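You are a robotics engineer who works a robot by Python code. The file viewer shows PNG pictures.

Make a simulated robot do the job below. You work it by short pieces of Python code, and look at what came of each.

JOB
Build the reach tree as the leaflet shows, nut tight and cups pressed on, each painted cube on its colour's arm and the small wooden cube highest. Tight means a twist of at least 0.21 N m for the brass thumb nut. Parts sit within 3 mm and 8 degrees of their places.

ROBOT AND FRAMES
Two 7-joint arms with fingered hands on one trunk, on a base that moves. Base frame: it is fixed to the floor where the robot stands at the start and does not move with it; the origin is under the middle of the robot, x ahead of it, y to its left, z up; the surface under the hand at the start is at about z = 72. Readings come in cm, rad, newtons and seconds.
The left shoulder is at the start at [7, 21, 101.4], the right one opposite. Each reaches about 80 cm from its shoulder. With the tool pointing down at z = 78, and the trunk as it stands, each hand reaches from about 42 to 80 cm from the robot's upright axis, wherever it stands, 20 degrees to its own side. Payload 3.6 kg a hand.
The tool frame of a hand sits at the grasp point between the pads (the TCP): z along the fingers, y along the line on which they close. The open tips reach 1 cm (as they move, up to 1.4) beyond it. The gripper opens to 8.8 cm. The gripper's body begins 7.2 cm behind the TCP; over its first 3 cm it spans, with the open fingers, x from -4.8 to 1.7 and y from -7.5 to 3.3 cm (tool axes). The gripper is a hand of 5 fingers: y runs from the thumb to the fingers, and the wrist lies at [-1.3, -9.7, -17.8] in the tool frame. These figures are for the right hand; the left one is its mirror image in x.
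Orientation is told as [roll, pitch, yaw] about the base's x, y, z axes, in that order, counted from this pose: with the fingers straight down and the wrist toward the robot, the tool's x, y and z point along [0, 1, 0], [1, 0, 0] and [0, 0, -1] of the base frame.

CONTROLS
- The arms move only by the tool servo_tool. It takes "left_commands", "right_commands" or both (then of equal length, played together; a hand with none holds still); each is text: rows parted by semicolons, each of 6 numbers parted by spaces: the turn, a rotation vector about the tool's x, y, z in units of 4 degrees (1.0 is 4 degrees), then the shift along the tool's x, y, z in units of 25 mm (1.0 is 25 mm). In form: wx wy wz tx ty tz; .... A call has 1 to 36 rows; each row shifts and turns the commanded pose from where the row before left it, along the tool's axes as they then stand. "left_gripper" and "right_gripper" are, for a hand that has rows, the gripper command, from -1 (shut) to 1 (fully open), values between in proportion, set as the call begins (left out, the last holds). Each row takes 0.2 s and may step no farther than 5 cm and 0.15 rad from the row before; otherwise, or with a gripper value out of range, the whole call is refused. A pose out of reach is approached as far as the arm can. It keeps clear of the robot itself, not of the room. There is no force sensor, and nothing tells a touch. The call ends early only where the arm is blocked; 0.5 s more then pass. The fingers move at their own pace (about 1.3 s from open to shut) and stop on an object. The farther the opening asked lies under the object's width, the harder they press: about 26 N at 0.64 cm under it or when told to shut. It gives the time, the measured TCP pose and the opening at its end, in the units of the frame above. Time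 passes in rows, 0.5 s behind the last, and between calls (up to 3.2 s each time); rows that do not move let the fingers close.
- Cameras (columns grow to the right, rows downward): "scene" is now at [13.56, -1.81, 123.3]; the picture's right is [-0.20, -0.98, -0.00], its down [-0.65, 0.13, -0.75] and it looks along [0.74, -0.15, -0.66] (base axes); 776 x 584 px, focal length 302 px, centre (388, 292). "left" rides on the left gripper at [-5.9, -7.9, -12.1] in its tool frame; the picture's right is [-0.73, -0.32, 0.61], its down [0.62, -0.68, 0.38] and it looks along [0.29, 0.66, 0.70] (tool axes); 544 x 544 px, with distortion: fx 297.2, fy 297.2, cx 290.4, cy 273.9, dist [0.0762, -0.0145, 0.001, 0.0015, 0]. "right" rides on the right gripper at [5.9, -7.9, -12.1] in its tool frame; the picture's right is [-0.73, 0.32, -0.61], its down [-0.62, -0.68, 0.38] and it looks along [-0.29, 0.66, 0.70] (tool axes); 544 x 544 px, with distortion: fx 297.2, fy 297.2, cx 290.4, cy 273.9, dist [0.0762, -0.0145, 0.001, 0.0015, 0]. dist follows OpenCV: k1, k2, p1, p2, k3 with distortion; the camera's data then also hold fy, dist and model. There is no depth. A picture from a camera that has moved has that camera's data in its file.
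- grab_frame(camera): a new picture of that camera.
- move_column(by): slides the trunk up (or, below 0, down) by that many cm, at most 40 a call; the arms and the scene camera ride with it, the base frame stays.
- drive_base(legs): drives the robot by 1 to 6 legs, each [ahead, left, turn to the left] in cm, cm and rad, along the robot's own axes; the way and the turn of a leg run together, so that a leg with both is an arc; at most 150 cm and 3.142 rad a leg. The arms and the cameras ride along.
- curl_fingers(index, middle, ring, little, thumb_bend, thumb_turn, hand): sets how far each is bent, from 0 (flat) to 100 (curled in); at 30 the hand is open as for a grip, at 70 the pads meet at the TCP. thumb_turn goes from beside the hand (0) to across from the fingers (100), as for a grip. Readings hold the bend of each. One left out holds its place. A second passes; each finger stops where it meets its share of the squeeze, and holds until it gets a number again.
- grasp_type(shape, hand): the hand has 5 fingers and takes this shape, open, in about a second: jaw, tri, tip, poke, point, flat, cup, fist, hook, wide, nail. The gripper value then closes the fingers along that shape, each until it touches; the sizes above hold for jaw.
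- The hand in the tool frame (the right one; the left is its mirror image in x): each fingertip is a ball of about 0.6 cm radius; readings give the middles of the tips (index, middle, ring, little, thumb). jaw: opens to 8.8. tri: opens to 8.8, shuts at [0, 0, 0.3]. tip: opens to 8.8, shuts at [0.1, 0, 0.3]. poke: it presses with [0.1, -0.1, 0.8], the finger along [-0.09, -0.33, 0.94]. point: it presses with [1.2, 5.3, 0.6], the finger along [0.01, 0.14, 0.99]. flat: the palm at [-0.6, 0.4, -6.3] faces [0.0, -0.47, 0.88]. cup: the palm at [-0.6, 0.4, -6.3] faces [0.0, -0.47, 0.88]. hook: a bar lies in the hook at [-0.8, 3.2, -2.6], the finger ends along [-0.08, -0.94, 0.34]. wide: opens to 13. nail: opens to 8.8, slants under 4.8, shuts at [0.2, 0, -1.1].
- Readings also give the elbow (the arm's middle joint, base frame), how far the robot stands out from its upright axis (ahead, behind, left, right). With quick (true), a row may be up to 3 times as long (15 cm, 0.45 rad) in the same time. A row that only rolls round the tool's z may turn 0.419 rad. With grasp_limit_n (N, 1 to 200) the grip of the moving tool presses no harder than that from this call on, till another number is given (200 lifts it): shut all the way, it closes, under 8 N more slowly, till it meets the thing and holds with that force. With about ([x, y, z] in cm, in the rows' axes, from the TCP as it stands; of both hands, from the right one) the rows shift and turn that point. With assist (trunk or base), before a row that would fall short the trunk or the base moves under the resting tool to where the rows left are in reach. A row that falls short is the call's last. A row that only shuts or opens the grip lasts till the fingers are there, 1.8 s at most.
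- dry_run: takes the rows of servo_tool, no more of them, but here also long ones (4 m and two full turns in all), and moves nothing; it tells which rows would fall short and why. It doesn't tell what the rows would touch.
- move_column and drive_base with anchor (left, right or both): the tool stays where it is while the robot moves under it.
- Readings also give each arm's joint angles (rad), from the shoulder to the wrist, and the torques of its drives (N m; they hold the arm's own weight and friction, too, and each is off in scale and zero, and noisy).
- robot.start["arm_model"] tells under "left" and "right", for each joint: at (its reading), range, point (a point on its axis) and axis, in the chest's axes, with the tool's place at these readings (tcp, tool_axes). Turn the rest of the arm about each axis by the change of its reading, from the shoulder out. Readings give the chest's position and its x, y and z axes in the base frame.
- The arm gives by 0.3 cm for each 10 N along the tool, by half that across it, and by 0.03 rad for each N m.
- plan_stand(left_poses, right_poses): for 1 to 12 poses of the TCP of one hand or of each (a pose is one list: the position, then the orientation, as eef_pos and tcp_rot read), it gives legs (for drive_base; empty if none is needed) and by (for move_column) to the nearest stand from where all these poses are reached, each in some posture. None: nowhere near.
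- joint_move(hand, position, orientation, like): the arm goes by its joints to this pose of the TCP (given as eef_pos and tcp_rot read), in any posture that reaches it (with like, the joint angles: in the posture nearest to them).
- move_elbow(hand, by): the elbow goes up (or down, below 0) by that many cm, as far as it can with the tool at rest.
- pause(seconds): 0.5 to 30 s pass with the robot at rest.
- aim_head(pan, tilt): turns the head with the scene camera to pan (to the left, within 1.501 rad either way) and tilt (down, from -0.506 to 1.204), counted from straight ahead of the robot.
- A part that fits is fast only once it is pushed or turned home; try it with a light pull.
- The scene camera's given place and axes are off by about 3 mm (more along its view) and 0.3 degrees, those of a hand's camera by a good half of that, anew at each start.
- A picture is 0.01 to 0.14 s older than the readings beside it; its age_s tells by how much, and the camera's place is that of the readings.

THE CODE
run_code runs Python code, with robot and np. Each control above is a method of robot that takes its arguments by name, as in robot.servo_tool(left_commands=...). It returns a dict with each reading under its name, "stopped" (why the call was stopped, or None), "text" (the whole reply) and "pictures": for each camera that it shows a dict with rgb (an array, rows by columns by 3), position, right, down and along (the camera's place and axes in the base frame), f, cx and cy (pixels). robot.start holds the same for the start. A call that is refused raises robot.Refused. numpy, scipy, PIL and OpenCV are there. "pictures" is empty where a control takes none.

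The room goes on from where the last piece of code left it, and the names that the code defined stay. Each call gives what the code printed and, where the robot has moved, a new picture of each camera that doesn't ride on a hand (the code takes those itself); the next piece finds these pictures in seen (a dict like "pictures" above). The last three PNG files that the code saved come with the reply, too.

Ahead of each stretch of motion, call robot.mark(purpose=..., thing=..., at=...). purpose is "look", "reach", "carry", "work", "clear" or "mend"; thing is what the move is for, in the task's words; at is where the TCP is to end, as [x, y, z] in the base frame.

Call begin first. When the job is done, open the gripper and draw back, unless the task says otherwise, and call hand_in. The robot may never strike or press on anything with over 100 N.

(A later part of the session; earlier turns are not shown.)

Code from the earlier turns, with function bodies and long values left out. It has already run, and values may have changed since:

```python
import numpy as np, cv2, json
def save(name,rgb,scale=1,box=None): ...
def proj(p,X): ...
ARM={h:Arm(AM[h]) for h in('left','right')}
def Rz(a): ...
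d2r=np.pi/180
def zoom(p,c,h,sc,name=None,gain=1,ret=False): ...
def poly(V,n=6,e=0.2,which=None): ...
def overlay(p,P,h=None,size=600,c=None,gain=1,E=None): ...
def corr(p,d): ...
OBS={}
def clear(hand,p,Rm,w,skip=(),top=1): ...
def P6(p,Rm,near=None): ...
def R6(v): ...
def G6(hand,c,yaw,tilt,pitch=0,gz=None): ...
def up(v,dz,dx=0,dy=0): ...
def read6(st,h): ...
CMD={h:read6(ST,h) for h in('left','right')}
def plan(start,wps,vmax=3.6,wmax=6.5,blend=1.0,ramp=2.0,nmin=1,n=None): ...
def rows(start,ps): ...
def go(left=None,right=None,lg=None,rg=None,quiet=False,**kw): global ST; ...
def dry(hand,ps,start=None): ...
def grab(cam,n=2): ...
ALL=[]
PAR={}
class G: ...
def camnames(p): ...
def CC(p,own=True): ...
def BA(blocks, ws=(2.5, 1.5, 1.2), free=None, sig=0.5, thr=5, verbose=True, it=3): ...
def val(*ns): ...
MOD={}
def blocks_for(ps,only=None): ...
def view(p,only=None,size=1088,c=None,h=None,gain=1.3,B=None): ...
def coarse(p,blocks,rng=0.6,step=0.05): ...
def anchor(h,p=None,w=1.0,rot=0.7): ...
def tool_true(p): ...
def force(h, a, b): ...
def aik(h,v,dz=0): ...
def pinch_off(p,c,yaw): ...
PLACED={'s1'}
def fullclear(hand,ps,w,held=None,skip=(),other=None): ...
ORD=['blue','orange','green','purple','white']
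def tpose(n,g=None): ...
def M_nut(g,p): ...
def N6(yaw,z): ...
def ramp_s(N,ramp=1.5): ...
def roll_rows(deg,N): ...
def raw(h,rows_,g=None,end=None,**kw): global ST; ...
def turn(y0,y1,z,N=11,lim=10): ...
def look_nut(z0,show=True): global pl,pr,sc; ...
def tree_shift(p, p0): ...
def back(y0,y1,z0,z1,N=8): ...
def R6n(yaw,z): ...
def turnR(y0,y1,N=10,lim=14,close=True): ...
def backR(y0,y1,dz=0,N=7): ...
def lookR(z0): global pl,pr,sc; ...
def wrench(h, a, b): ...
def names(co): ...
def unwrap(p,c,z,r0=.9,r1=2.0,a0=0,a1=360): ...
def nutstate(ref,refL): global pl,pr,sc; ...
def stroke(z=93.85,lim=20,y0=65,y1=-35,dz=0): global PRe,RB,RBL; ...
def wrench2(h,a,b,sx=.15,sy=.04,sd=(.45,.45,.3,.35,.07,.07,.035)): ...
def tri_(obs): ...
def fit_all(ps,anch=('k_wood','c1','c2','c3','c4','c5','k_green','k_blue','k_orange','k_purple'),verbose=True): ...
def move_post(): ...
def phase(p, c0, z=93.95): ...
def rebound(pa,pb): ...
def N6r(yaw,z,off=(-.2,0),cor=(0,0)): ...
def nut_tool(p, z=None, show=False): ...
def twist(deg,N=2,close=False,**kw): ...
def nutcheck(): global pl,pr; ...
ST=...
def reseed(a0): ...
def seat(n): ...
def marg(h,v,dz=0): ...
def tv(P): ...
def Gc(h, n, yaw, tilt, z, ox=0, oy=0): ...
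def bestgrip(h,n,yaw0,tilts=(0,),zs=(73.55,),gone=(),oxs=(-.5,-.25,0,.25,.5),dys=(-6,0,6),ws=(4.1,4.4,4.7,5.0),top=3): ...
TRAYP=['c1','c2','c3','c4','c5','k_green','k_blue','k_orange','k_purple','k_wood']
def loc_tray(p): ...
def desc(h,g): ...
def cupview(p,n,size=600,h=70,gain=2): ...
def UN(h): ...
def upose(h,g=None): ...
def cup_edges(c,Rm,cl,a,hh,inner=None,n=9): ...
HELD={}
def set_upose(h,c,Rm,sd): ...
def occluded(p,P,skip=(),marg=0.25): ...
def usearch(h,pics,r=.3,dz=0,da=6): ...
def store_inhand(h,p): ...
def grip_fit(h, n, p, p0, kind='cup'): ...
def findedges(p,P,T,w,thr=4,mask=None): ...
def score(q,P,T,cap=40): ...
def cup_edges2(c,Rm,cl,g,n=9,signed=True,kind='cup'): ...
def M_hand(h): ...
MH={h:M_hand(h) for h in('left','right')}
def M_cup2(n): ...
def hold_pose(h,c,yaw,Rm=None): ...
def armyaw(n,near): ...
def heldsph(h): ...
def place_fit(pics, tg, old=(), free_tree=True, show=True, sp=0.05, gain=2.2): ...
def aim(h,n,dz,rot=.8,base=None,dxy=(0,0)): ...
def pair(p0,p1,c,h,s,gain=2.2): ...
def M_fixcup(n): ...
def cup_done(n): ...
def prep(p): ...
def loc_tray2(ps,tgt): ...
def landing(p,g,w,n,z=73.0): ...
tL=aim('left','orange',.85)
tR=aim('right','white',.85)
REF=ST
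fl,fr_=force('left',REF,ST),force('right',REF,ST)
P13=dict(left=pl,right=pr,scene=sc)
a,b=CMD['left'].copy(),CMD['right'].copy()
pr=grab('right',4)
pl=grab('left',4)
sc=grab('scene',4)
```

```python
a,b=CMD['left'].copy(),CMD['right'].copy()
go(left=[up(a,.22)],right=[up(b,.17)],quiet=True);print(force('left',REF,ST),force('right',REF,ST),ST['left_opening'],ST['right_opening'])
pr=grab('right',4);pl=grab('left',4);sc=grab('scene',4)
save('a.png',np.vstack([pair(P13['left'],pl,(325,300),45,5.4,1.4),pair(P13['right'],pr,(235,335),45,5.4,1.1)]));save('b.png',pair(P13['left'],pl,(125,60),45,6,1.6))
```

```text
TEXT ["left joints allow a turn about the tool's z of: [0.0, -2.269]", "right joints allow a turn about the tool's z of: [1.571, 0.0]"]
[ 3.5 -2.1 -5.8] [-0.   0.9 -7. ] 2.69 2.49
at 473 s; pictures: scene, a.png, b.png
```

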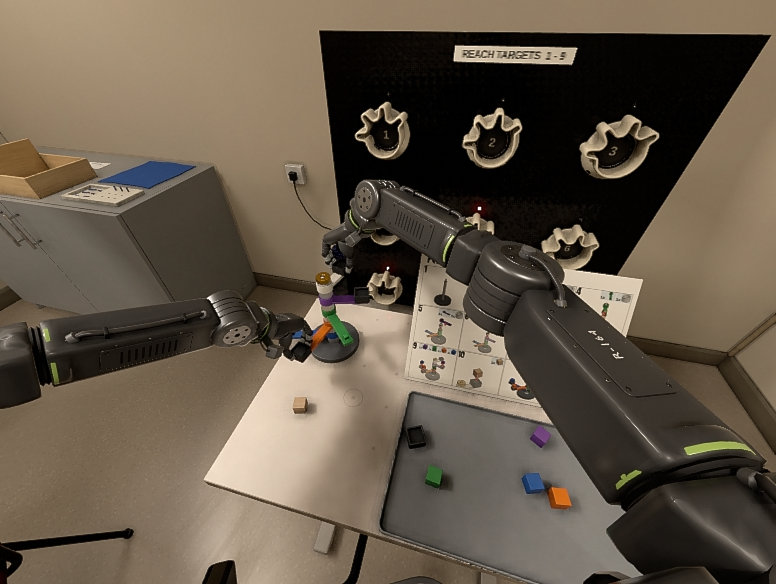

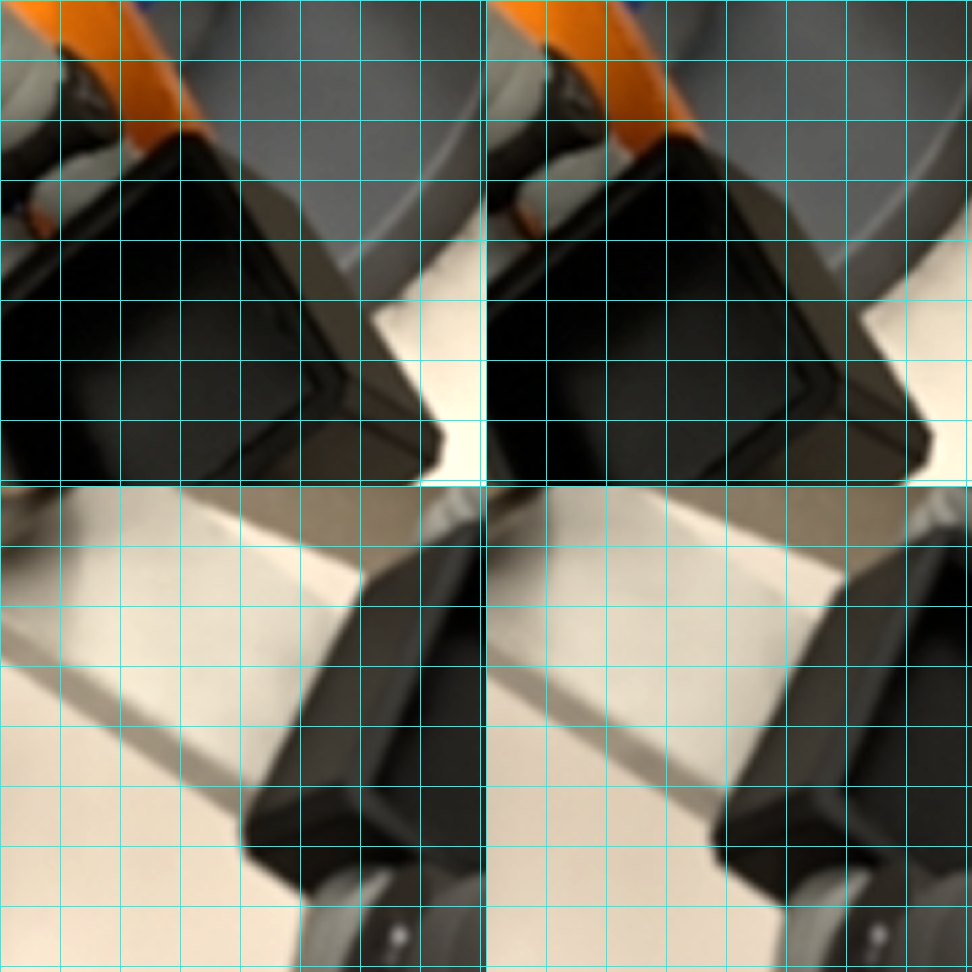

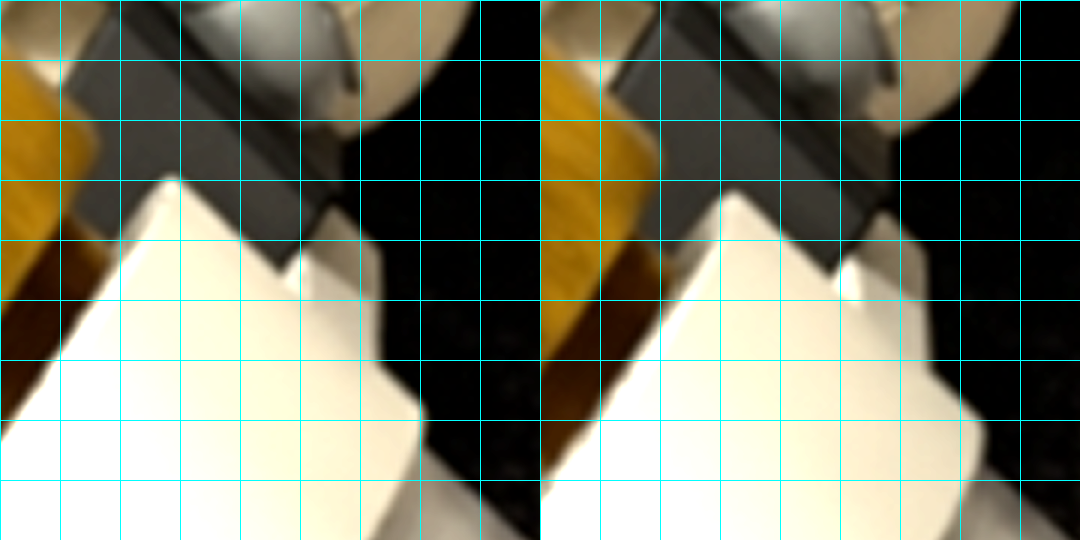

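```python
cup_done('orange');cup_done('white')
p=[p for p in ALL if p['cam']=='right' and p.get('st') and abs(p['st']['clock']-467.9)<.05][-1];q=CC(p);c,Rm=tpose('purple');c=seat('purple')
for d in np.arange(.5,1.31,.1):
    V=[c+Rm@[sx*1.44,sy*1.44,1.8-d] for sx,sy in((1,-1),(1,1),(-1,1),(-1,-1))];print(round(d,1),[round(score(q,*poly(V,9,which=[i]))) for i in range(4)])
V=[c+Rm@[sx*1.44,sy*1.44,.8] for sx,sy in((1,-1),(1,1),(-1,1),(-1,-1))];V2=[v+[0,0,1] for v in V]
save('a.png',overlay(q,np.r_[poly(V,9)[0],poly(V2,9)[0]],size=700,gain=2.5))
for h in('left','right'):
    for n in['c2','k_green','k_blue','k_orange','k_purple','k_wood']:
        a=(val(n+'a')[0]+45)%90-45;s='';z=73.55 if n=='c2' else 74.3-(.24 if n=='k_wood' else 0)
        for yaw in(a-90,a,a+90):
            for tilt in(0,10):
                v=G6(h,(*val(n+'x',n+'y'),z),yaw,tilt);m=min(marg(h,v),marg(h,up(v,3)))
                if m>.05:c=clear(h,v[:3],R6(v),4.8 if n=='c2' else 4.0,skip=(n,'table'));s+=f' {yaw:.0f}/{tilt}:m{m},c{c[0]}({c[1][:5]})'
        print(h,n,s)
for h in('left','right'):
    for n in ORD:
        a=(val(n+'A')[0]+45)%90-45;s=''
        for yaw in(a-90,a,a+90):
            for tilt in(0,10):
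                v=G6(h,seat(n)+[0,0,2.8 if n!='green' else 1.2],yaw,tilt);m=min(marg(h,v),marg(h,up(v,2.5)))
                if m>.05:c=clear(h,v[:3],R6(v),4.0 if n!='green' else 4.9,skip=(n+'_bar',n+'_stud','cup_'+n));s+=f' {yaw:.0f}/{tilt}:m{m},c{c[0]}({c[1][:7]})'
        print(h,n,s)
```

```text
0.5 [50, 30, 56, 47]
0.6 [35, 27, 57, 43]
0.7 [27, 37, 57, 36]
0.8 [27, 43, 57, 29]
0.9 [33, 44, 57, 23]
1.0 [38, 39, 57, 17]
1.1 [37, 32, 57, 15]
1.2 [34, 26, 57, 18]
1.3 [29, 22, 57, 22]
left c2  -87/0:m0.62,c-0.23(rim2) -87/10:m0.59,c-0.23(rim2) 3/0:m0.1,c0.56(rim2) 3/10:m0.19,c0.53(rim2)
left k_green  -118/0:m0.53,c3.53(c2) -118/10:m0.46,c3.36(c2) -28/0:m0.18,c2.22(c2) -28/10:m0.31,c2.02(c2)
left k_blue  -93/0:m0.06,c-0.22(k_ora)
left k_orange 
left k_purple 
left k_wood  -95/0:m0.61,c1.24(cup_o) -95/10:m0.48,c-0.08(cup_o) -5/0:m0.4,c1.58(cup_o) -5/10:m0.54,c1.74(cup_o) 85/0:m0.08,c1.85(green) 85/10:m0.09,c3.77(green)
right c2  -87/0:m0.07,c-0.23(rim2) -87/10:m0.07,c-0.23(rim2) 3/0:m0.11,c0.56(rim2) 3/10:m0.15,c0.61(rim2) 93/0:m0.48,c-0.19(rim2) 93/10:m0.6,c-0.31(rim2)
right k_green  -118/0:m0.13,c3.53(c2) -118/10:m0.11,c3.63(c2) 62/0:m0.06,c3.0(c2) 62/10:m0.15,c2.76(c2)
right k_blue  87/0:m0.3,c0.4(k_ora) 87/10:m0.39,c0.39(k_ora)
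right k_orange  78/0:m0.29,c-0.53(k_blu) 78/10:m0.38,c-0.6(k_blu)
right k_purple  -56/10:m0.06,c0.92(rim0) 34/0:m0.33,c1.22(rim0) 34/10:m0.45,c1.16(rim0) 124/0:m0.22,c0.96(rim0) 124/10:m0.14,c0.96(rim0)
right k_wood  -5/0:m0.23,c1.65(cup_o) -5/10:m0.33,c1.62(cup_o) 85/0:m0.62,c1.26(cup_o) 85/10:m0.57,c-0.09(cup_o)
left blue  -4/0:m0.67,c5.93(table) -4/10:m0.77,c5.9(table) 86/10:m0.11,c-1.11(t_nut)
left orange  -35/0:m0.7,c4.18(green_b) -35/10:m0.77,c4.4(green_b) 55/0:m0.17,c5.66(green_b) 55/10:m0.2,c5.92(green_b)
left green  -66/0:m0.71,c1.87(cup_pur) -66/10:m0.62,c1.29(cup_pur) 24/0:m0.3,c2.43(purple_) 24/10:m0.35,c2.67(purple_)
left purple  -5/0:m0.42,c1.14(cup_whi) -5/10:m0.53,c0.44(cup_whi)
left white  -37/0:m0.37,c1.22(t_nut)
right blue 
right orange  -35/0:m0.09,c4.14(green_b) -35/10:m0.18,c3.88(green_b) 55/0:m0.62,c4.53(white_h) 55/10:m0.62,c3.14(white_h)
right green  -66/0:m0.06,c3.17(cup_pur) -66/10:m0.12,c3.71(cup_pur) 24/0:m0.55,c1.95(cup_pur) 24/10:m0.65,c1.32(cup_pur) 114/0:m0.33,c3.07(white_h)
right purple  -5/0:m0.42,c1.69(cup_whi) -5/10:m0.51,c2.15(cup_whi) 85/0:m0.4,c1.13(cup_whi)
right white  -37/10:m0.29,c1.22(t_nut) 53/0:m0.5,c4.15(t_nut)
at 473 s; pictures: a.png
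```

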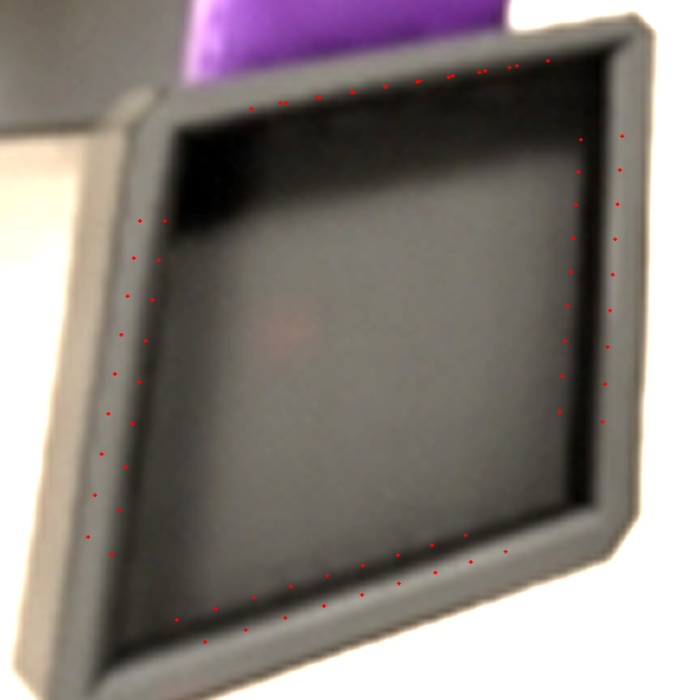

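```python
print(val('k_bluex','k_bluey','k_bluea','k_orangex','k_orangey','k_orangea','k_greenx','k_greeny','k_greena','k_purplex','k_purpley','k_purplea','k_woodx','k_woody','k_wooda').round(2))
a=(val('k_bluea')[0]+45)%90-45
for dz in(-8,-4,0,4):
    s=''
    for tilt in(-20,-10,0,10):
        for pitch in(-10,0,10,20):
            v=G6('left',(*val('k_bluex','k_bluey'),74.25),a-90,tilt,pitch);o=aik('left',v,dz)
            if o is not None and len(o[2]):
                k=o[2].argmax();j=np.minimum(o[0][k]-ARM['left'].rng[:,0],ARM['left'].rng[:,1]-o[0][k]).argmin()+1;s+=f' {tilt}/{pitch}:{o[2][k]:.2f}j{j}'
    print(dz,s)
print(bestgrip('right','k_orange',78,(0,),zs=(74.25,),oxs=(-.4,-.2,0,.2,.4),dys=(-10,-5,0,5,10),ws=(3.2,3.5,3.8)))
print(bestgrip('right','k_blue',87,(0,),zs=(74.25,),oxs=(-.2,0,.2),dys=(-5,0,5),ws=(3.5,3.8)))
for tilt in(10,15,20,25,30):print(tilt,[marg('right',G6('right',(*val('k_orangex','k_orangey'),74.25),-12,tilt),dz) for dz in(0,5,10)],[marg('right',G6('right',seat('orange')+[0,0,2.8],y,tilt)) for y in(-35,55)])
```

```text
[ 55.56 -27.32  -3.46  52.85 -30.62 -11.78  58.96 -10.23 -27.95  62.95 -32.73  33.75  76.18  14.4   -4.7 ]
-8  -20/0:0.04j2 -20/10:0.14j2 -20/20:0.22j2 -10/0:0.05j2 -10/10:0.15j2 -10/20:0.24j2 0/0:0.05j2 0/10:0.16j2 0/20:0.25j2 10/0:0.05j2 10/10:0.15j2 10/20:0.23j2
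-4  -20/0:0.07j2 -20/10:0.16j2 -20/20:0.24j2 -10/0:0.07j2 -10/10:0.17j2 -10/20:0.26j2 0/0:0.06j2 0/10:0.16j2 0/20:0.25j2 10/0:0.04j2 10/10:0.15j2 10/20:0.23j2
0  -20/0:0.08j2 -20/10:0.19j2 -20/20:0.27j2 -10/0:0.07j2 -10/10:0.18j2 -10/20:0.26j2 0/0:0.06j2 0/10:0.16j2 0/20:0.25j2 10/0:0.04j2 10/10:0.14j2 10/20:0.21j2
4  -20/0:0.08j2 -20/10:0.17j2 -20/20:0.25j2 -10/0:0.07j2 -10/10:0.17j2 -10/20:0.25j2 0/0:0.05j2 0/10:0.15j2 0/20:0.23j2 10/10:0.11j2 10/20:0.19j2
[(0.28, 0.37, 'k_blue', {'yaw': 88, 'tilt': 0, 'z': 74.25, 'w': 3.8, 'ox': 0.4, 'oy': 0.3}), (0.27, 0.36, 'k_blue', {'yaw': 88, 'tilt': 0, 'z': 74.25, 'w': 3.5, 'ox': 0.4, 'oy': 0.15}), (0.27, 0.36, 'k_blue', {'yaw': 88, 'tilt': 0, 'z': 74.25, 'w': 3.8, 'ox': 0.4, 'oy': 0})]
[(0.58, 0.6, 'k_orange', {'yaw': 87, 'tilt': 0, 'z': 74.25, 'w': 3.8, 'ox': -0.2, 'oy': 0}), (0.54, 0.58, 'k_blue', {'yaw': 92, 'tilt': 0, 'z': 74.25, 'w': 3.8, 'ox': -0.2, 'oy': 0}), (0.54, 0.56, 'k_blue', {'yaw': 92, 'tilt': 0, 'z': 74.25, 'w': 3.8, 'ox': 0, 'oy': 0})]
10 [0.06, 0.22, 0.4] [0.18, 0.62]
15 [0.11, 0.26, 0.44] [0.22, 0.62]
20 [0.15, 0.31, 0.48] [0.26, 0.61]
25 [0.2, 0.36, 0.53] [0.28, 0.6]
30 [0.26, 0.41, 0.59] [0.3, 0.58]
at 473 s; pictures: none, as the robot has not moved
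```

```python
def dry2(pL,pR,sL=None,sR=None):
    N=max(len(pL),len(pR));pL=list(pL)+[pL[-1]]*(N-len(pL));pR=list(pR)+[pR[-1]]*(N-len(pR))
    ix=range(N) if N<=36 else [int(round(k)) for k in np.linspace(0,N-1,36)]
    t=robot.dry_run(left_commands=rows(CMD['left'],[pL[i] for i in ix]),right_commands=rows(CMD['right'],[pR[i] for i in ix]))['text'];return '\n'.join(l for l in t.split('\n') if 'fingertips' not in l)
gL=Gc('left','c2',1,8,73.52,-.15,0);gR=Gc('right','k_orange',-11.8,17,74.1)
print(clear('left',gL[:3],R6(gL),4.9,top=3),clear('right',gR[:3],R6(gR),4.0,top=3))
aL=up(CMD['left'],-.3);aR=up(CMD['right'],-.3);preL=up(gL,3.0);preR=up(gR,2.8)
wL=[up(aL,3.4),np.r_[78,9,87,-2,0,-26],np.r_[69,-4,81.5,-7,0,-6],up(preL,1),preL]
wR=[up(aR,3.4),np.r_[89,-3,98,3,0,46],np.r_[74,-15,91,10,0,24],np.r_[60,-27,81.5,16,0,-3],up(preR,1.0,1.5,.5),preR]
pR=plan(aR,wR,vmax=3.4,wmax=6.5,ramp=2.5,blend=.8);pL=plan(aL,wL,n=len(pR),ramp=4,blend=.8)
print(len(pR),fullclear('left',pL,4.9,other=pR),fullclear('right',pR,4.9,other=pL),sep='\n')
print(dry2([aL]+pL+[gL],[aR]+pR+[gR]))
```

```text
[(0.41, 'table', 'nail'), (0.67, 'c2', 'index'), (0.7, 'rim2', 'index')] [(0.74, 'k_orange', 'index'), (0.91, 'table', 'nail'), (1.27, 'k_blue', 'index')]
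22
[(0.49, 'orange_bar', 'nail', 0), (0.62, 'cup_orange', 'index', 1), (1.82, 'c2', 'nail', 21), (2.02, 'orange_stud', 'index', 0), (2.37, 'k_green', 'thumb', 21)]
[(0.58, 'cup_white', 'thumb', 0), (1.93, 'k_orange', 'nail', 21), (1.94, 'white_bar', 'thumb', 0), (2.1, 'white_stud', 'thumb', 0), (2.2, 'k_blue', 'nail', 21)]
every row is in reach
at 473 s; pictures: scene
```

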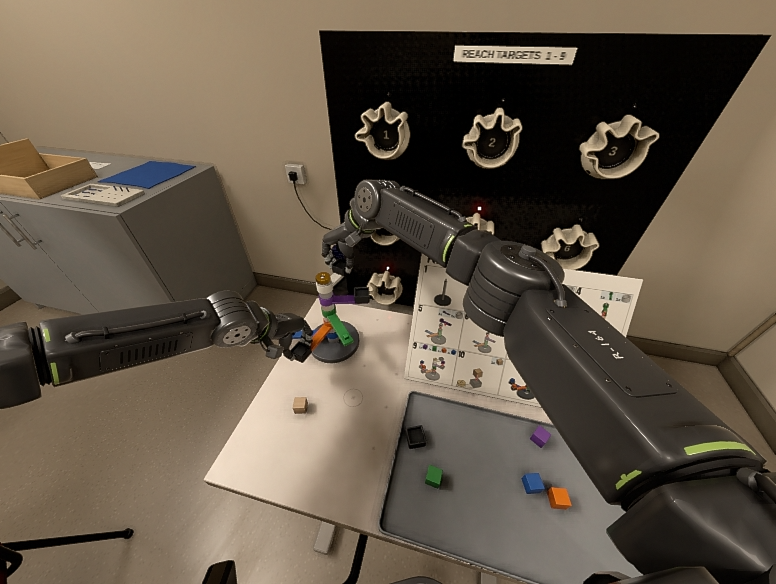

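```python
robot.mark(purpose='clear',thing='cups',at=up(CMD['right'],3)[:3].tolist())
go(left=[aL]*4,right=[aR]*4,lg=4.9,rg=4.9,quiet=True);print(ST['left_opening'],ST['right_opening'],ST['left_bend'],ST['right_bend'])
PO=dict(left=grab('left',3),right=grab('right',3),scene=grab('scene',3))
if min(ST['left_opening'],ST['right_opening'])>3.9:
    robot.mark(purpose='reach',thing='last cup and orange cube',at=gL[:3].tolist())
    go(left=pL,right=pR);print(ST['right_fingertips'],ST['left_fingertips'])
    pr=grab('right',3);pl=grab('left',3);sc=grab('scene',3)
    save('b.png',np.hstack([pr['rgb'],pl['rgb']]))
    loc_tray2([pl,pr,sc],dict(left='c2',right='k_orange'))
```

```text
TEXT ["left joints allow a turn about the tool's z of: [0.0, -2.269]", "right joints allow a turn about the tool's z of: [1.396, 0.0]"]
5.06 5.09 [48.0, 48.0, 98.0, 98.0, 46.0, 100.0] [48.0, 48.0, 96.0, 97.0, 46.0, 100.0]
TEXT ['right hand out of reach, approached as far as the arm can: row 17 (row 17: joint 4 at its end (1 is at the shoulder); short by 2.3 cm and 0.052 rad)', "left joints allow a turn about the tool's z of: [3.316, -1.571]", "right joints allow a turn about the tool's z of: [0.0, -0.349]"]
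left at [68.78 -4.95 80.27 -6.93 -0.11 -4.7 ] err [ 2.47  3.91  3.45  1.07 -0.11 -5.7 ] open 5.1 
   q [1.485, 0.136, -1.963, 1.984, 0.635, -1.326, 2.002] elbow [63.88, 26.64, 108.14]
right at [ 63.82 -23.85  83.85  14.15   0.06   4.93] err [10.99  6.85  6.66 -2.85  0.06 16.73] open 5.13 
   q [1.18, 1.735, -1.717, 2.515, 0.632, -0.668, 1.241] elbow [35.74, -49.86, 112.31]
stopped None t 479.2 chest [27.97, 1.27, 111.87]
[[0.62, 2.96, 0.34], [-0.63, 3.03, 0.46], [-2.2, -0.66, -4.63], [-3.04, -0.68, -5.21], [0.0, -3.23, 0.31]] [[-0.74, 3.02, 0.43], [0.72, 2.99, 0.37], [2.12, -0.56, -4.59], [2.96, -0.73, -5.17], [0.06, -3.2, 0.25]]
BA n 260 sd 0.281
left true-cmd [ 2.31  3.61  3.53  0.87 -0.11 -5.72] part in pinch frame [-2.37 -3.42 -6.55] own [ 0.1  -0.12  0.02 -0.06 -0.07  0.05]
right true-cmd [11.13  6.73  6.66 -2.88  0.18 16.78] part in pinch frame [ -9.5   -8.84 -10.05] own [-0.01  0.09  0.05  0.09 -0.01 -0.04]
at 479 s; pictures: scene, b.png, a.png
```

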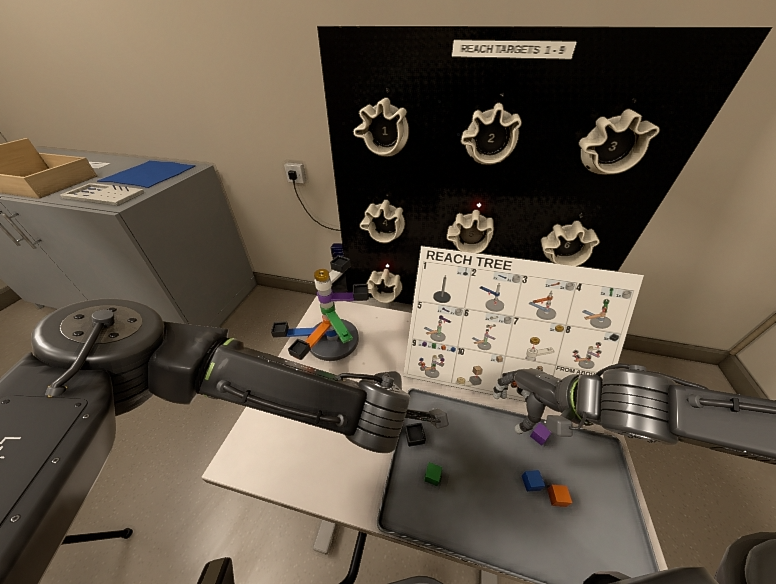

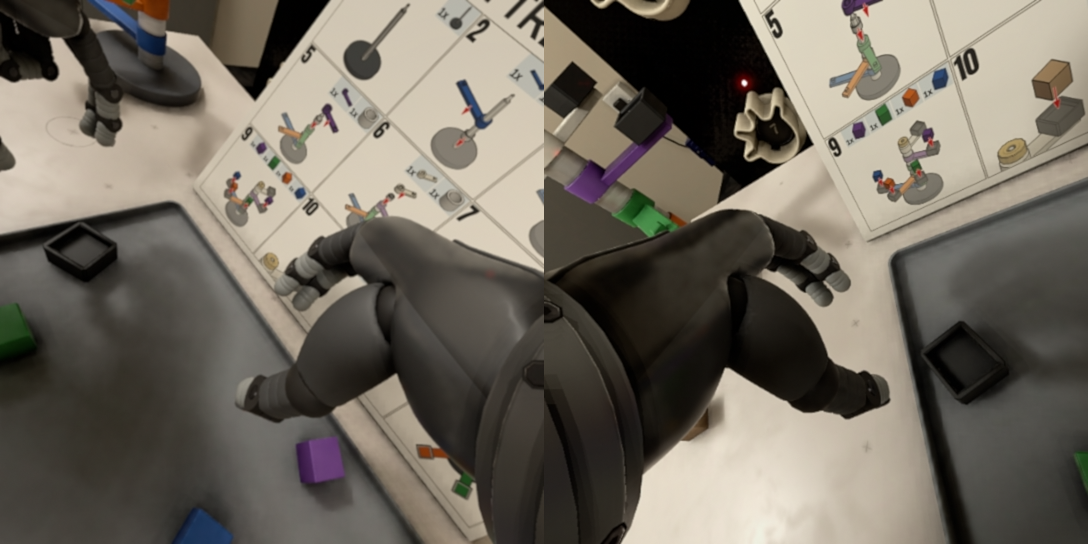

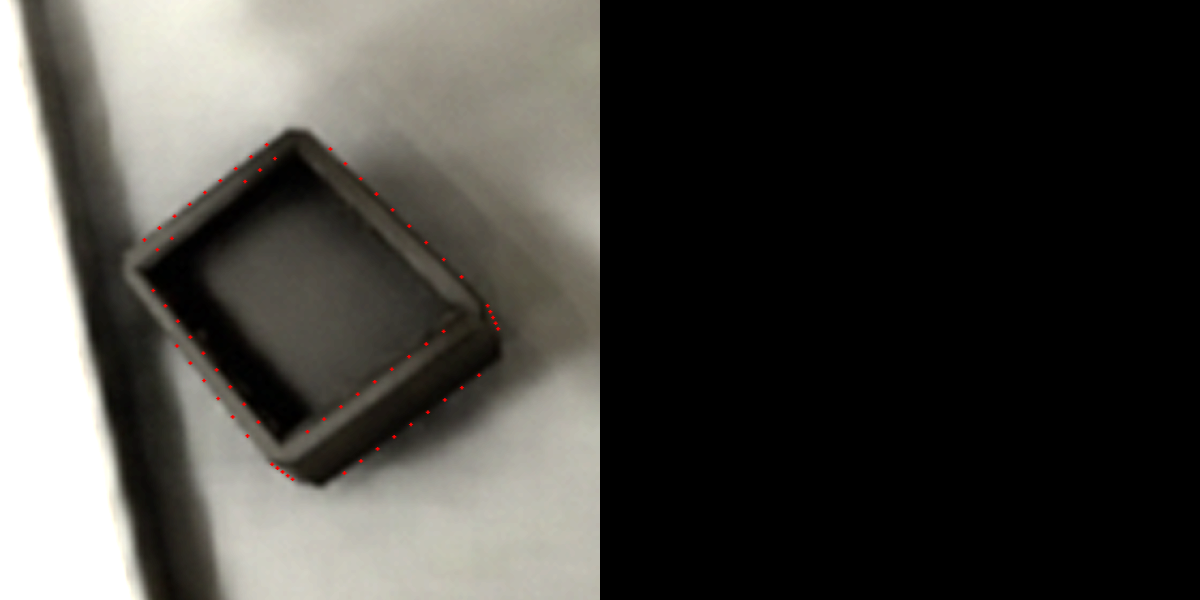

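```python
for h,p in(('left',pl),('right',pr)):CMD[h]=P6(*tool_true(p),near=0)
print(CMD)
a=CMD['right']
for tilt in(17,21,25):
    g_=Gc('right','k_orange',-11.8,tilt,74.1);pre_=up(g_,2.8)
    pR=plan(a,[np.r_[61.5,-26.5,79.5,tilt,0,0],up(pre_,.4,3,.6),pre_],vmax=2.5,wmax=5,ramp=2,blend=.8)
    print(tilt,[marg('right',v) for v in pR],dry('right',pR+[g_]),fullclear('right',pR,4.9)[:2])
for dz in(0,5):
    print(dz,[marg('left',G6('left',seat(n)+[0,0,2.8],y,t),dz) for n,y,t in(('blue',-4,0),('white',-37,0),('green',24,8))],[marg('right',G6('right',seat(n)+[0,0,2.8],y,t),dz) for n,y,t in(('orange',55,17),('purple',-5,0),('white',53,0))],marg('left',gL,dz))
```

```text
{'left': array([68.62181653, -5.24931523, 80.34493542, -7.13103203, -0.10547195, -4.72375175]), 'right': array([ 63.95746817, -23.97546061,  83.84473023,  14.12314943,   0.17841726,   4.97586498])}
17 [-1, 0.03, 0.05, 0.05, 0.05, 0.03, 0.03, 0.02, 0.02] every row is in reach [(1.61, 'k_orange', 'nail', 6), (2.11, 'k_blue', 'nail', 5)]
21 [0.02, 0.04, 0.07, 0.09, 0.08, 0.07, 0.06, 0.06, 0.06] every row is in reach [(1.63, 'k_orange', 'nail', 6), (2.12, 'k_blue', 'nail', 5)]
25 [0.02, 0.06, 0.1, 0.12, 0.12, 0.11, 0.1, 0.1, 0.1] every row is in reach [(1.66, 'k_orange', 'nail', 6), (2.16, 'k_blue', 'nail', 5)]
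0 [0.7, -1, 0.35] [0.61, 0.42, 0.47] 0.2
5 [0.75, -1, 0.36] [0.56, 0.44, 0.45] 0.2
at 479 s; pictures: scene
```

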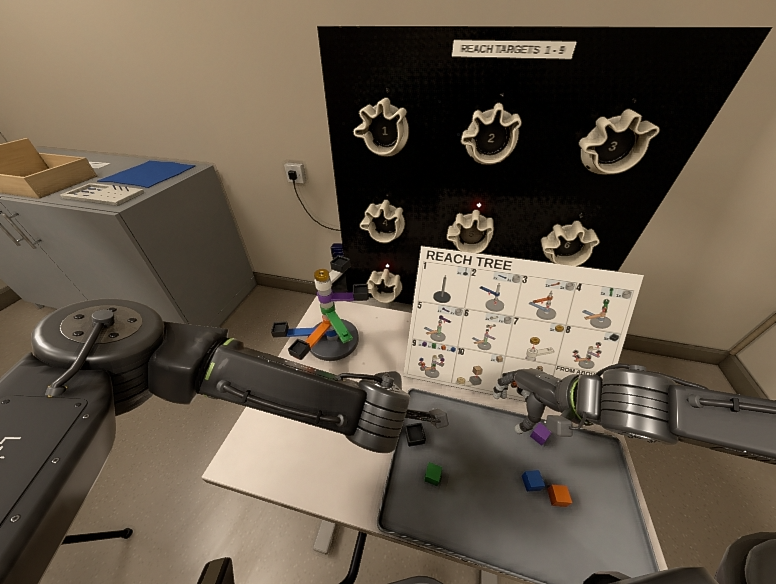

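```python
robot.mark(purpose='reach',thing='last cup and orange cube',at=gL[:3].tolist())
r=robot.move_column(by=5,anchor='both');ST=r;print(r['stopped'],r['chest position'],read6(r,'left').round(2),read6(r,'right').round(2),r['right_joint angles'])
for h in CMD:CMD[h]=read6(r,h)
gR=Gc('right','k_orange',-11.8,12,74.15);preR=up(gR,3.0);preL=up(gL,3.0)
pR=plan(CMD['right'],[np.r_[59,-27.5,80,12,0,-3],up(preR,.6,1.5,.4),preR],vmax=2.8,wmax=5,ramp=2,blend=.8);pL=plan(CMD['left'],[up(preL,1.2,.4,.6),preL],n=len(pR))
print([marg('right',v) for v in pR],fullclear('right',pR,4.9,other=pL)[:3],fullclear('left',pL,4.9,other=pR)[:3]);t=dry2(pL+[gL],pR+[gR]);print(t)
if 'every row' in t and min(marg('right',v) for v in pR)>.09:
    go(left=pL,right=pR,rg=4.1)
    pr=grab('right',3);pl=grab('left',3);sc=grab('scene',3)
    save('b.png',np.hstack([pr['rgb'],pl['rgb']]))
    loc_tray2([pl,pr,sc],dict(left='c2',right='k_orange'))
```

```text
None [28.0, 1.16, 117.0] [68.75 -4.96 80.22 -6.93  0.   -4.7 ] [ 63.84 -23.81  83.88  14.21   0.     4.98] [1.159, 1.632, -1.887, 2.414, 0.333, -0.602, 1.447]
[0.1, 0.1, 0.1, 0.1, 0.1, 0.1, 0.11, 0.12] [(2.11, 'k_orange', 'nail', 7), (2.33, 'k_blue', 'nail', 6), (4.0, 'table', 'nail', 7)] [(1.82, 'c2', 'nail', 7), (2.37, 'k_green', 'thumb', 7), (2.82, 'rim2', 'nail', 7)]
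every row is in reach
TEXT ["left joints allow a turn about the tool's z of: [3.491, -0.873]", "right joints allow a turn about the tool's z of: [0.698, -0.524]"]
left at [66.28 -8.89 76.9  -7.85  0.17  1.2 ] err [-0.03 -0.03  0.08  0.15  0.17  0.2 ] open 5.1 
   q [1.225, -0.031, -2.037, 1.742, 0.459, -1.37, 2.128] elbow [61.9, 21.38, 106.16]
right at [ 52.83 -30.54  77.72  12.32   0.34 -12.03] err [-0.    0.14  0.28  0.32  0.34 -0.23] open 4.09 
   q [0.981, 1.754, -2.265, 2.389, -0.588, -0.721, 2.258] elbow [34.35, -49.73, 118.02]
stopped None t 482.8 chest [27.99, 1.35, 117.44]
BA n 195 sd 0.25
left true-cmd [-0.21 -0.05  0.22  0.13  0.13  0.13] part in pinch frame [ 0.22  0.2  -3.24] own [ 0.03 -0.04  0.09 -0.03 -0.04  0.01]
right true-cmd [ 0.02 -0.08  0.23  0.32  0.15 -0.35] part in pinch frame [-0.04  0.08 -3.88] own [ 0.14 -0.08 -0.02 -0.06 -0.08 -0.08]
at 483 s; pictures: scene, b.png, a.png
```

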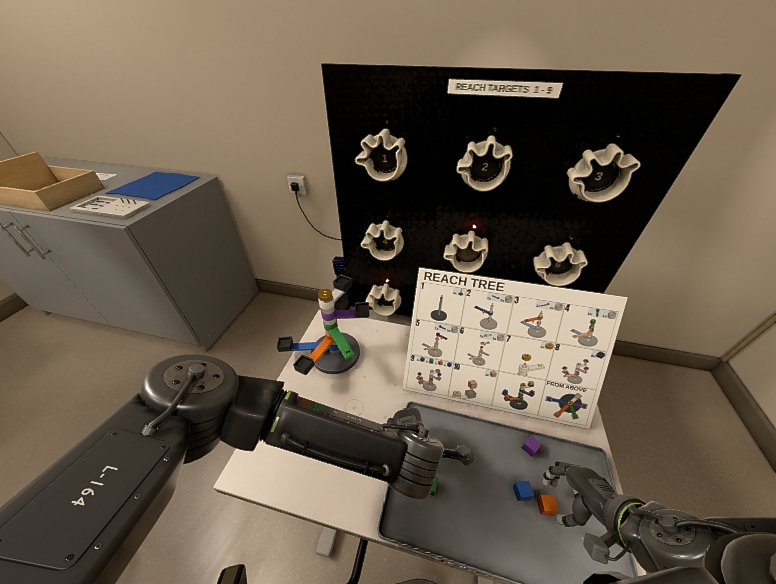

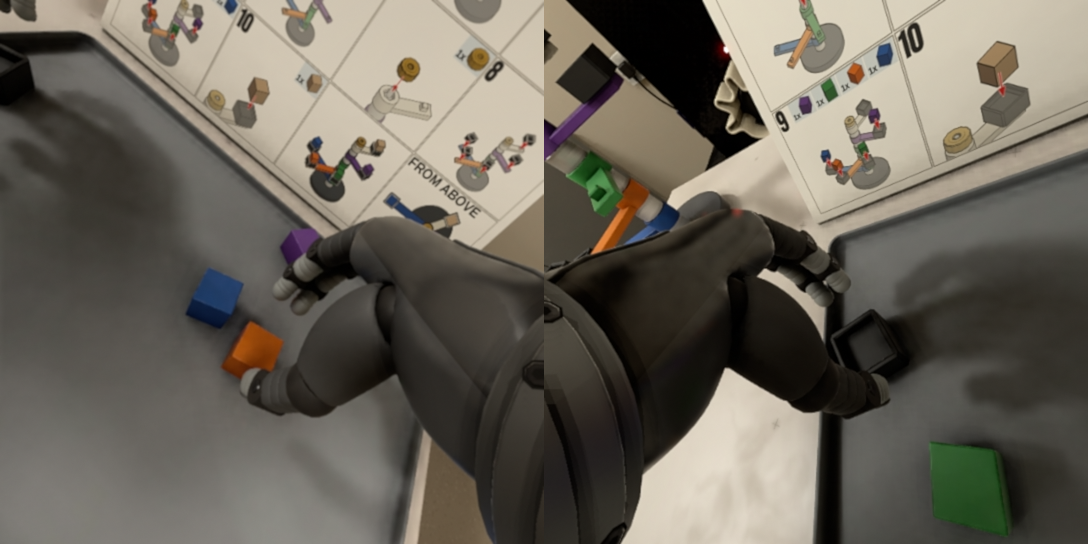

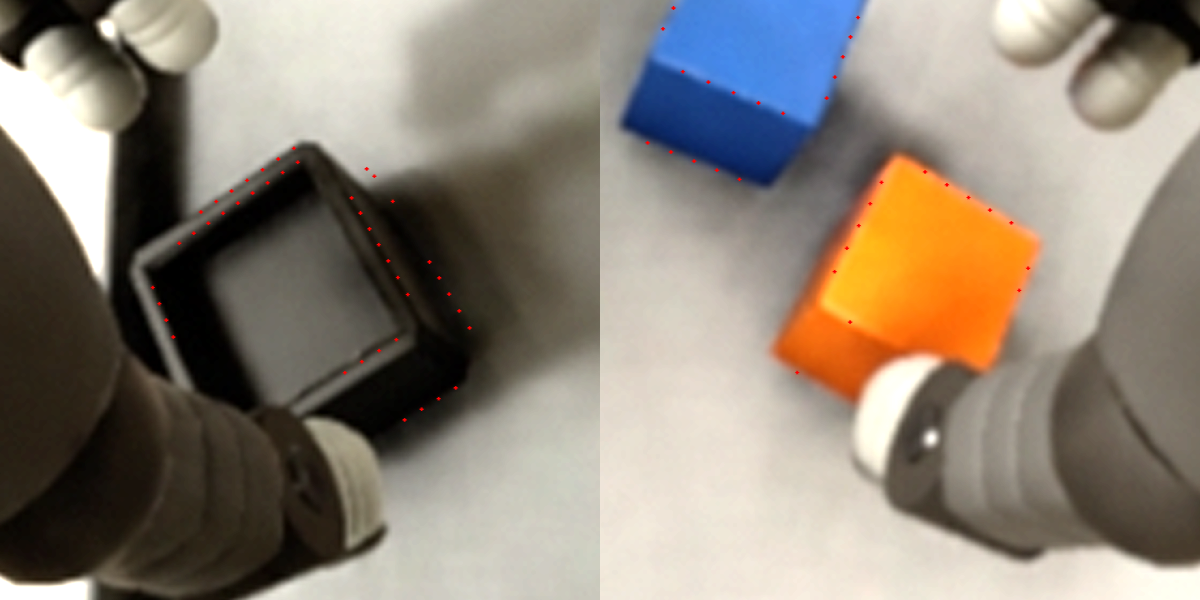

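```python
def relocal(p,n,dz=(-.3,-.15,0,.15,.3)):
    ow=camnames(p)[1];q=CC(p);P_,T_=MOD[n][0](G(),p);k=~occluded(q,P_,MOD[n][1]+('held',));s=np.arange(-.3,.31,.04)
    b=max((score(corr(q,[u,v,w,0,0,0]),P_[k],T_[k]),u,v,w) for u in s for v in s for w in dz)
    for kk,u in zip(ow,b[1:]):PAR[kk][0]+=u
    BA([(p,MOD[n][0],MOD[n][1]+('held',))]+blocks_for([p],[m for m in TRAYP if m in OBS and m!=n]),ws=(1.2,1.),free=lambda k:k in ow,thr=3)
    h=p['cam'];print(np.round(b[1:],2),h,'true-cmd',(P6(*tool_true(p),near=CMD[h][5])-CMD[h]).round(2),pinch_off(p,[*val(n+'x',n+'y'),73.5],CMD[h][5]))
    return view(p,size=600,c=proj(CC(p),np.r_[val(n+'x',n+'y'),73.4]),h=70,gain=2.3)
i1=relocal(pl,'c2',(0,))
anchor('left',pl);anchor('right',pr);ref=ST
go(left=desc('left',gL),right=desc('right',gR),quiet=True)
print(force('left',ref,ST),force('right',ref,ST),ST['left_opening'],ST['right_opening'])
p0R=grab('right',3);p0L=grab('left',3);loc_tray2([p0L,p0R],dict(left='c2',right='k_orange'));save('b.png',np.hstack([i1,relocal(p0L,'c2',(0,))]))
```

```text
BA n 61 sd 0.21
[-0.02  0.02  0.  ] left true-cmd [-0.22 -0.05  0.22  0.13  0.13  0.13] [ 0.22  0.2  -3.24]
anchor left [-0.16 -0.05  0.18  0.14  0.14  0.15]
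anchor right [ 0.01 -0.02  0.24  0.32  0.21 -0.32]
TEXT ["left joints allow a turn about the tool's z of: [3.142, -0.873]", "right joints allow a turn about the tool's z of: [1.222, -0.873]"]
[-0.2  1.   1.1] [-0.5  0.3 -0. ] 5.1 4.09
BA n 108 sd 0.481
left true-cmd [-0.02 -0.08 -0.04 -0.39 -0.24  0.14] part in pinch frame [0.02 0.23 0.02] own [-0.02 -0.01 -0.02  0.02 -0.02 -0.01]
right true-cmd [ 0.2  -0.09 -0.16 -0.24 -0.31 -0.25] part in pinch frame [-0.21  0.05 -0.49] own [-0.01 -0.12 -0.02  0.02 -0.11 -0.03]
BA n 42 sd 0.221
[0.02 0.02 0.  ] left true-cmd [-0.03 -0.08 -0.04 -0.39 -0.25  0.15] [0.03 0.23 0.02]
at 484 s; pictures: scene, a.png, b.png
```

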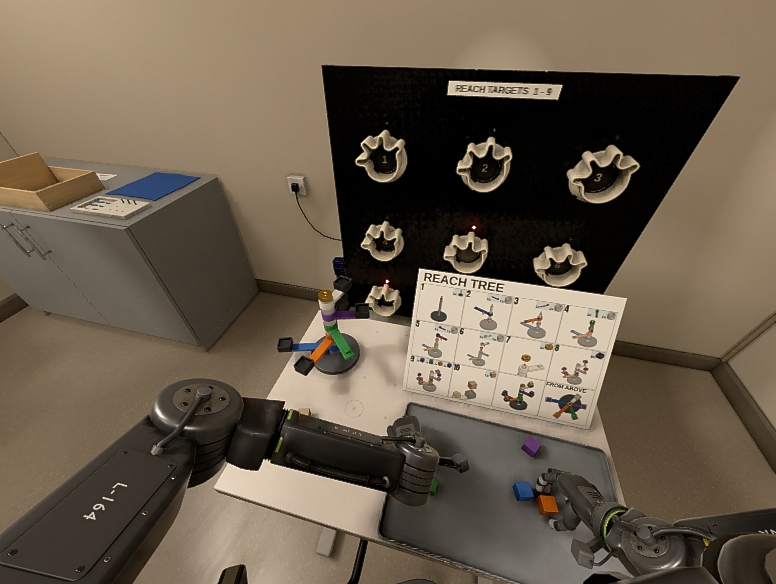

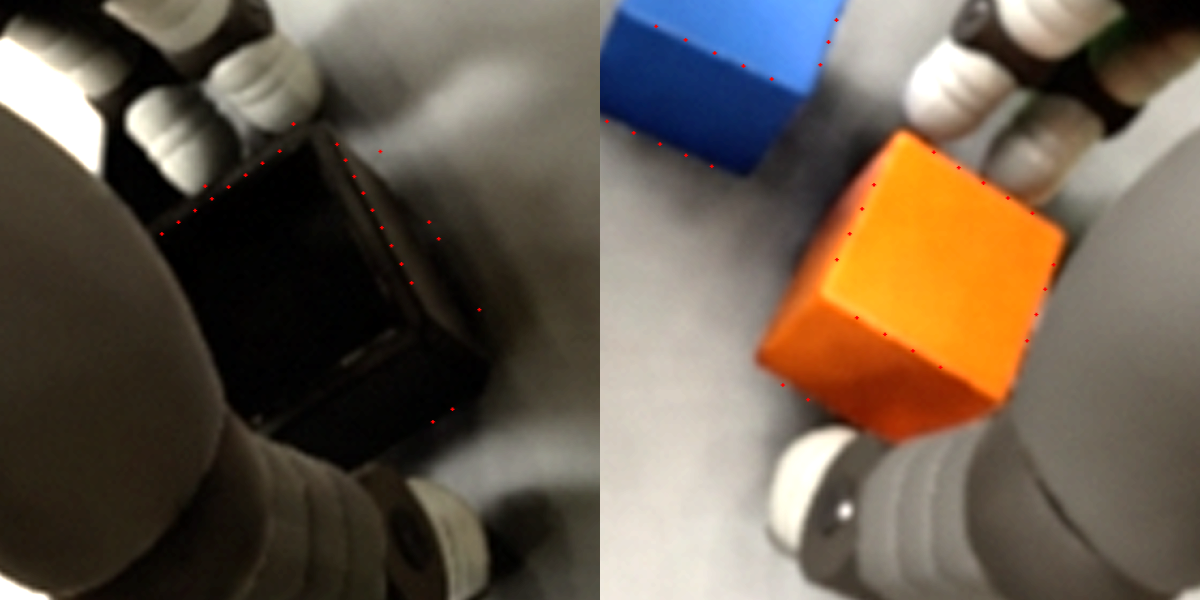

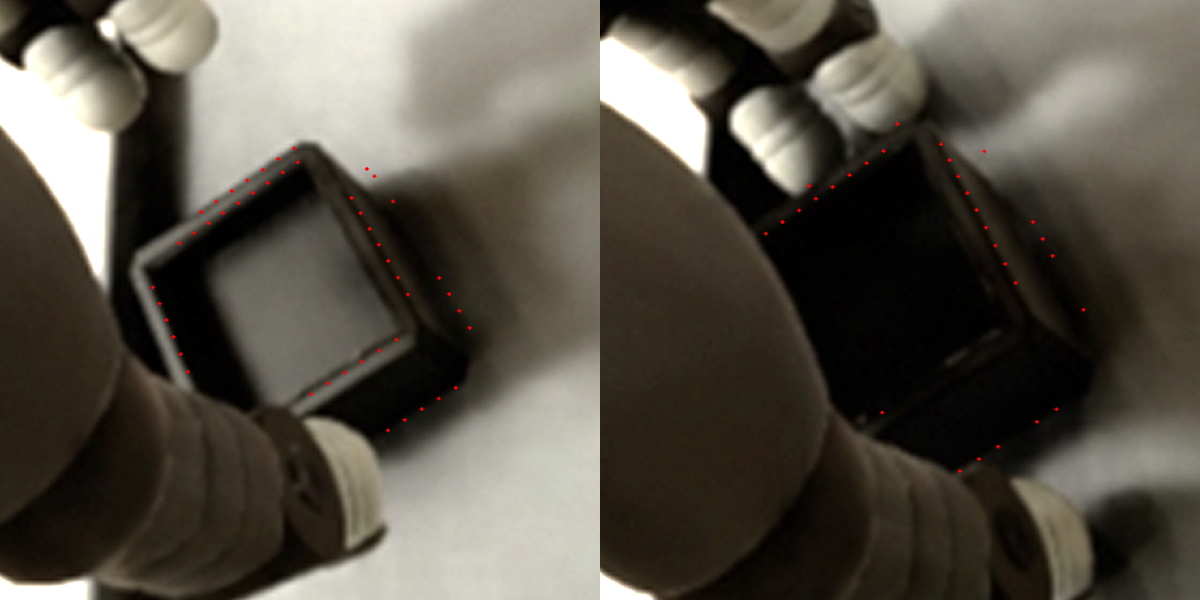

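```python
b=up(CMD['right'],.17,-.15,.05)
go(left=[CMD['left'].copy()]*6,right=[b]*6,lg=0,rg=0,grasp_limit_n=9,quiet=True)
print(ST['left_opening'],ST['left_fingertips'],ST['right_opening'],ST['right_fingertips'],ST['clock'])
pr=grab('right',4);pl=grab('left',6)
def grip_fit(h,n,p,p0=None,kind='cup'):
    HELD[h]=dict(kind=kind,n=n);OBS.pop(n,None);PLACED.add(n);p['obs']=dict(OBS);ow=camnames(p)[1]
    if p0 is not None:
        for a,b in zip(ow,camnames(p0)[1]):PAR[a][0]=PAR[b][0]
    else:
        bl=blocks_for([p],[m for m in TRAYP if m in OBS]);coarse(p,bl,.3);BA(bl,ws=(2,1.5,1.2),free=lambda k:k in ow)
    yaw=CMD[h][5];a=val(n+'a')[0];a=yaw+((a-yaw+45)%90-45)*.5
    set_upose(h,np.r_[val(n+'x',n+'y'),val('zt' if n=='k_wood' else 'zf')],Rz(a*d2r),[.4,.4,.02,1,1,5])
    print(h,'search',usearch(h,[p],.42));BA([(p,MH[h],('held'+h,))],ws=(2,1.5,1.2),free=lambda k:k in UN(h),thr=3,verbose=True)
    store_inhand(h,p);print(' in tool',HELD[h]['c'].round(2),'pose',val(*UN(h)).round(2),'hand',P6(*tool_true(p),near=yaw).round(2))
    return view(p,size=600,c=proj(CC(p),upose(h)[0]+[0,0,1]),h=65,gain=2.5 if kind=='cup' else 1.3)
i1=grip_fit('right','k_orange',pr,None,'cube');i2=grip_fit('left','c2',pl,p0L)
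save('a.png',np.hstack([i1,(i2.astype(float)*1.5).clip(0,255).astype(np.uint8)]))
```

```text
TEXT ["left joints allow a turn about the tool's z of: [3.142, -0.873]", "right joints allow a turn about the tool's z of: [1.222, -0.698]"]
2.62 [[-0.71, 1.76, 0.38], [0.74, 1.71, 0.34], [2.08, -0.57, -5.16], [2.98, -0.52, -5.52], [0.05, -2.32, 0.36]] 1.96 [[0.83, 1.37, 0.36], [-0.75, 1.56, 0.35], [-2.14, -0.63, -5.24], [-3.04, -0.62, -5.5], [-0.02, -1.76, 0.17]] 486.1
BA n 41 sd 0.377
right search [-0.42  0.    0.    2.  ]
BA n 30 sd 0.292
 in tool [-0.44 -0.3   2.13] pose [ 52.49 -30.64  72.37   0.5   -0.05  -7.49] hand [ 52.77 -30.7   74.54  11.88  -0.22 -12.07]
left search [-0.18  0.06  0.    0.  ]
BA n 22 sd 0.131
 in tool [ 0.48 -0.1   1.38] pose [66.18 -8.68 72.36  0.3   0.02  3.15] hand [66.28 -8.95 73.8  -8.41 -0.26  1.14]
at 486 s; pictures: scene, a.png
```

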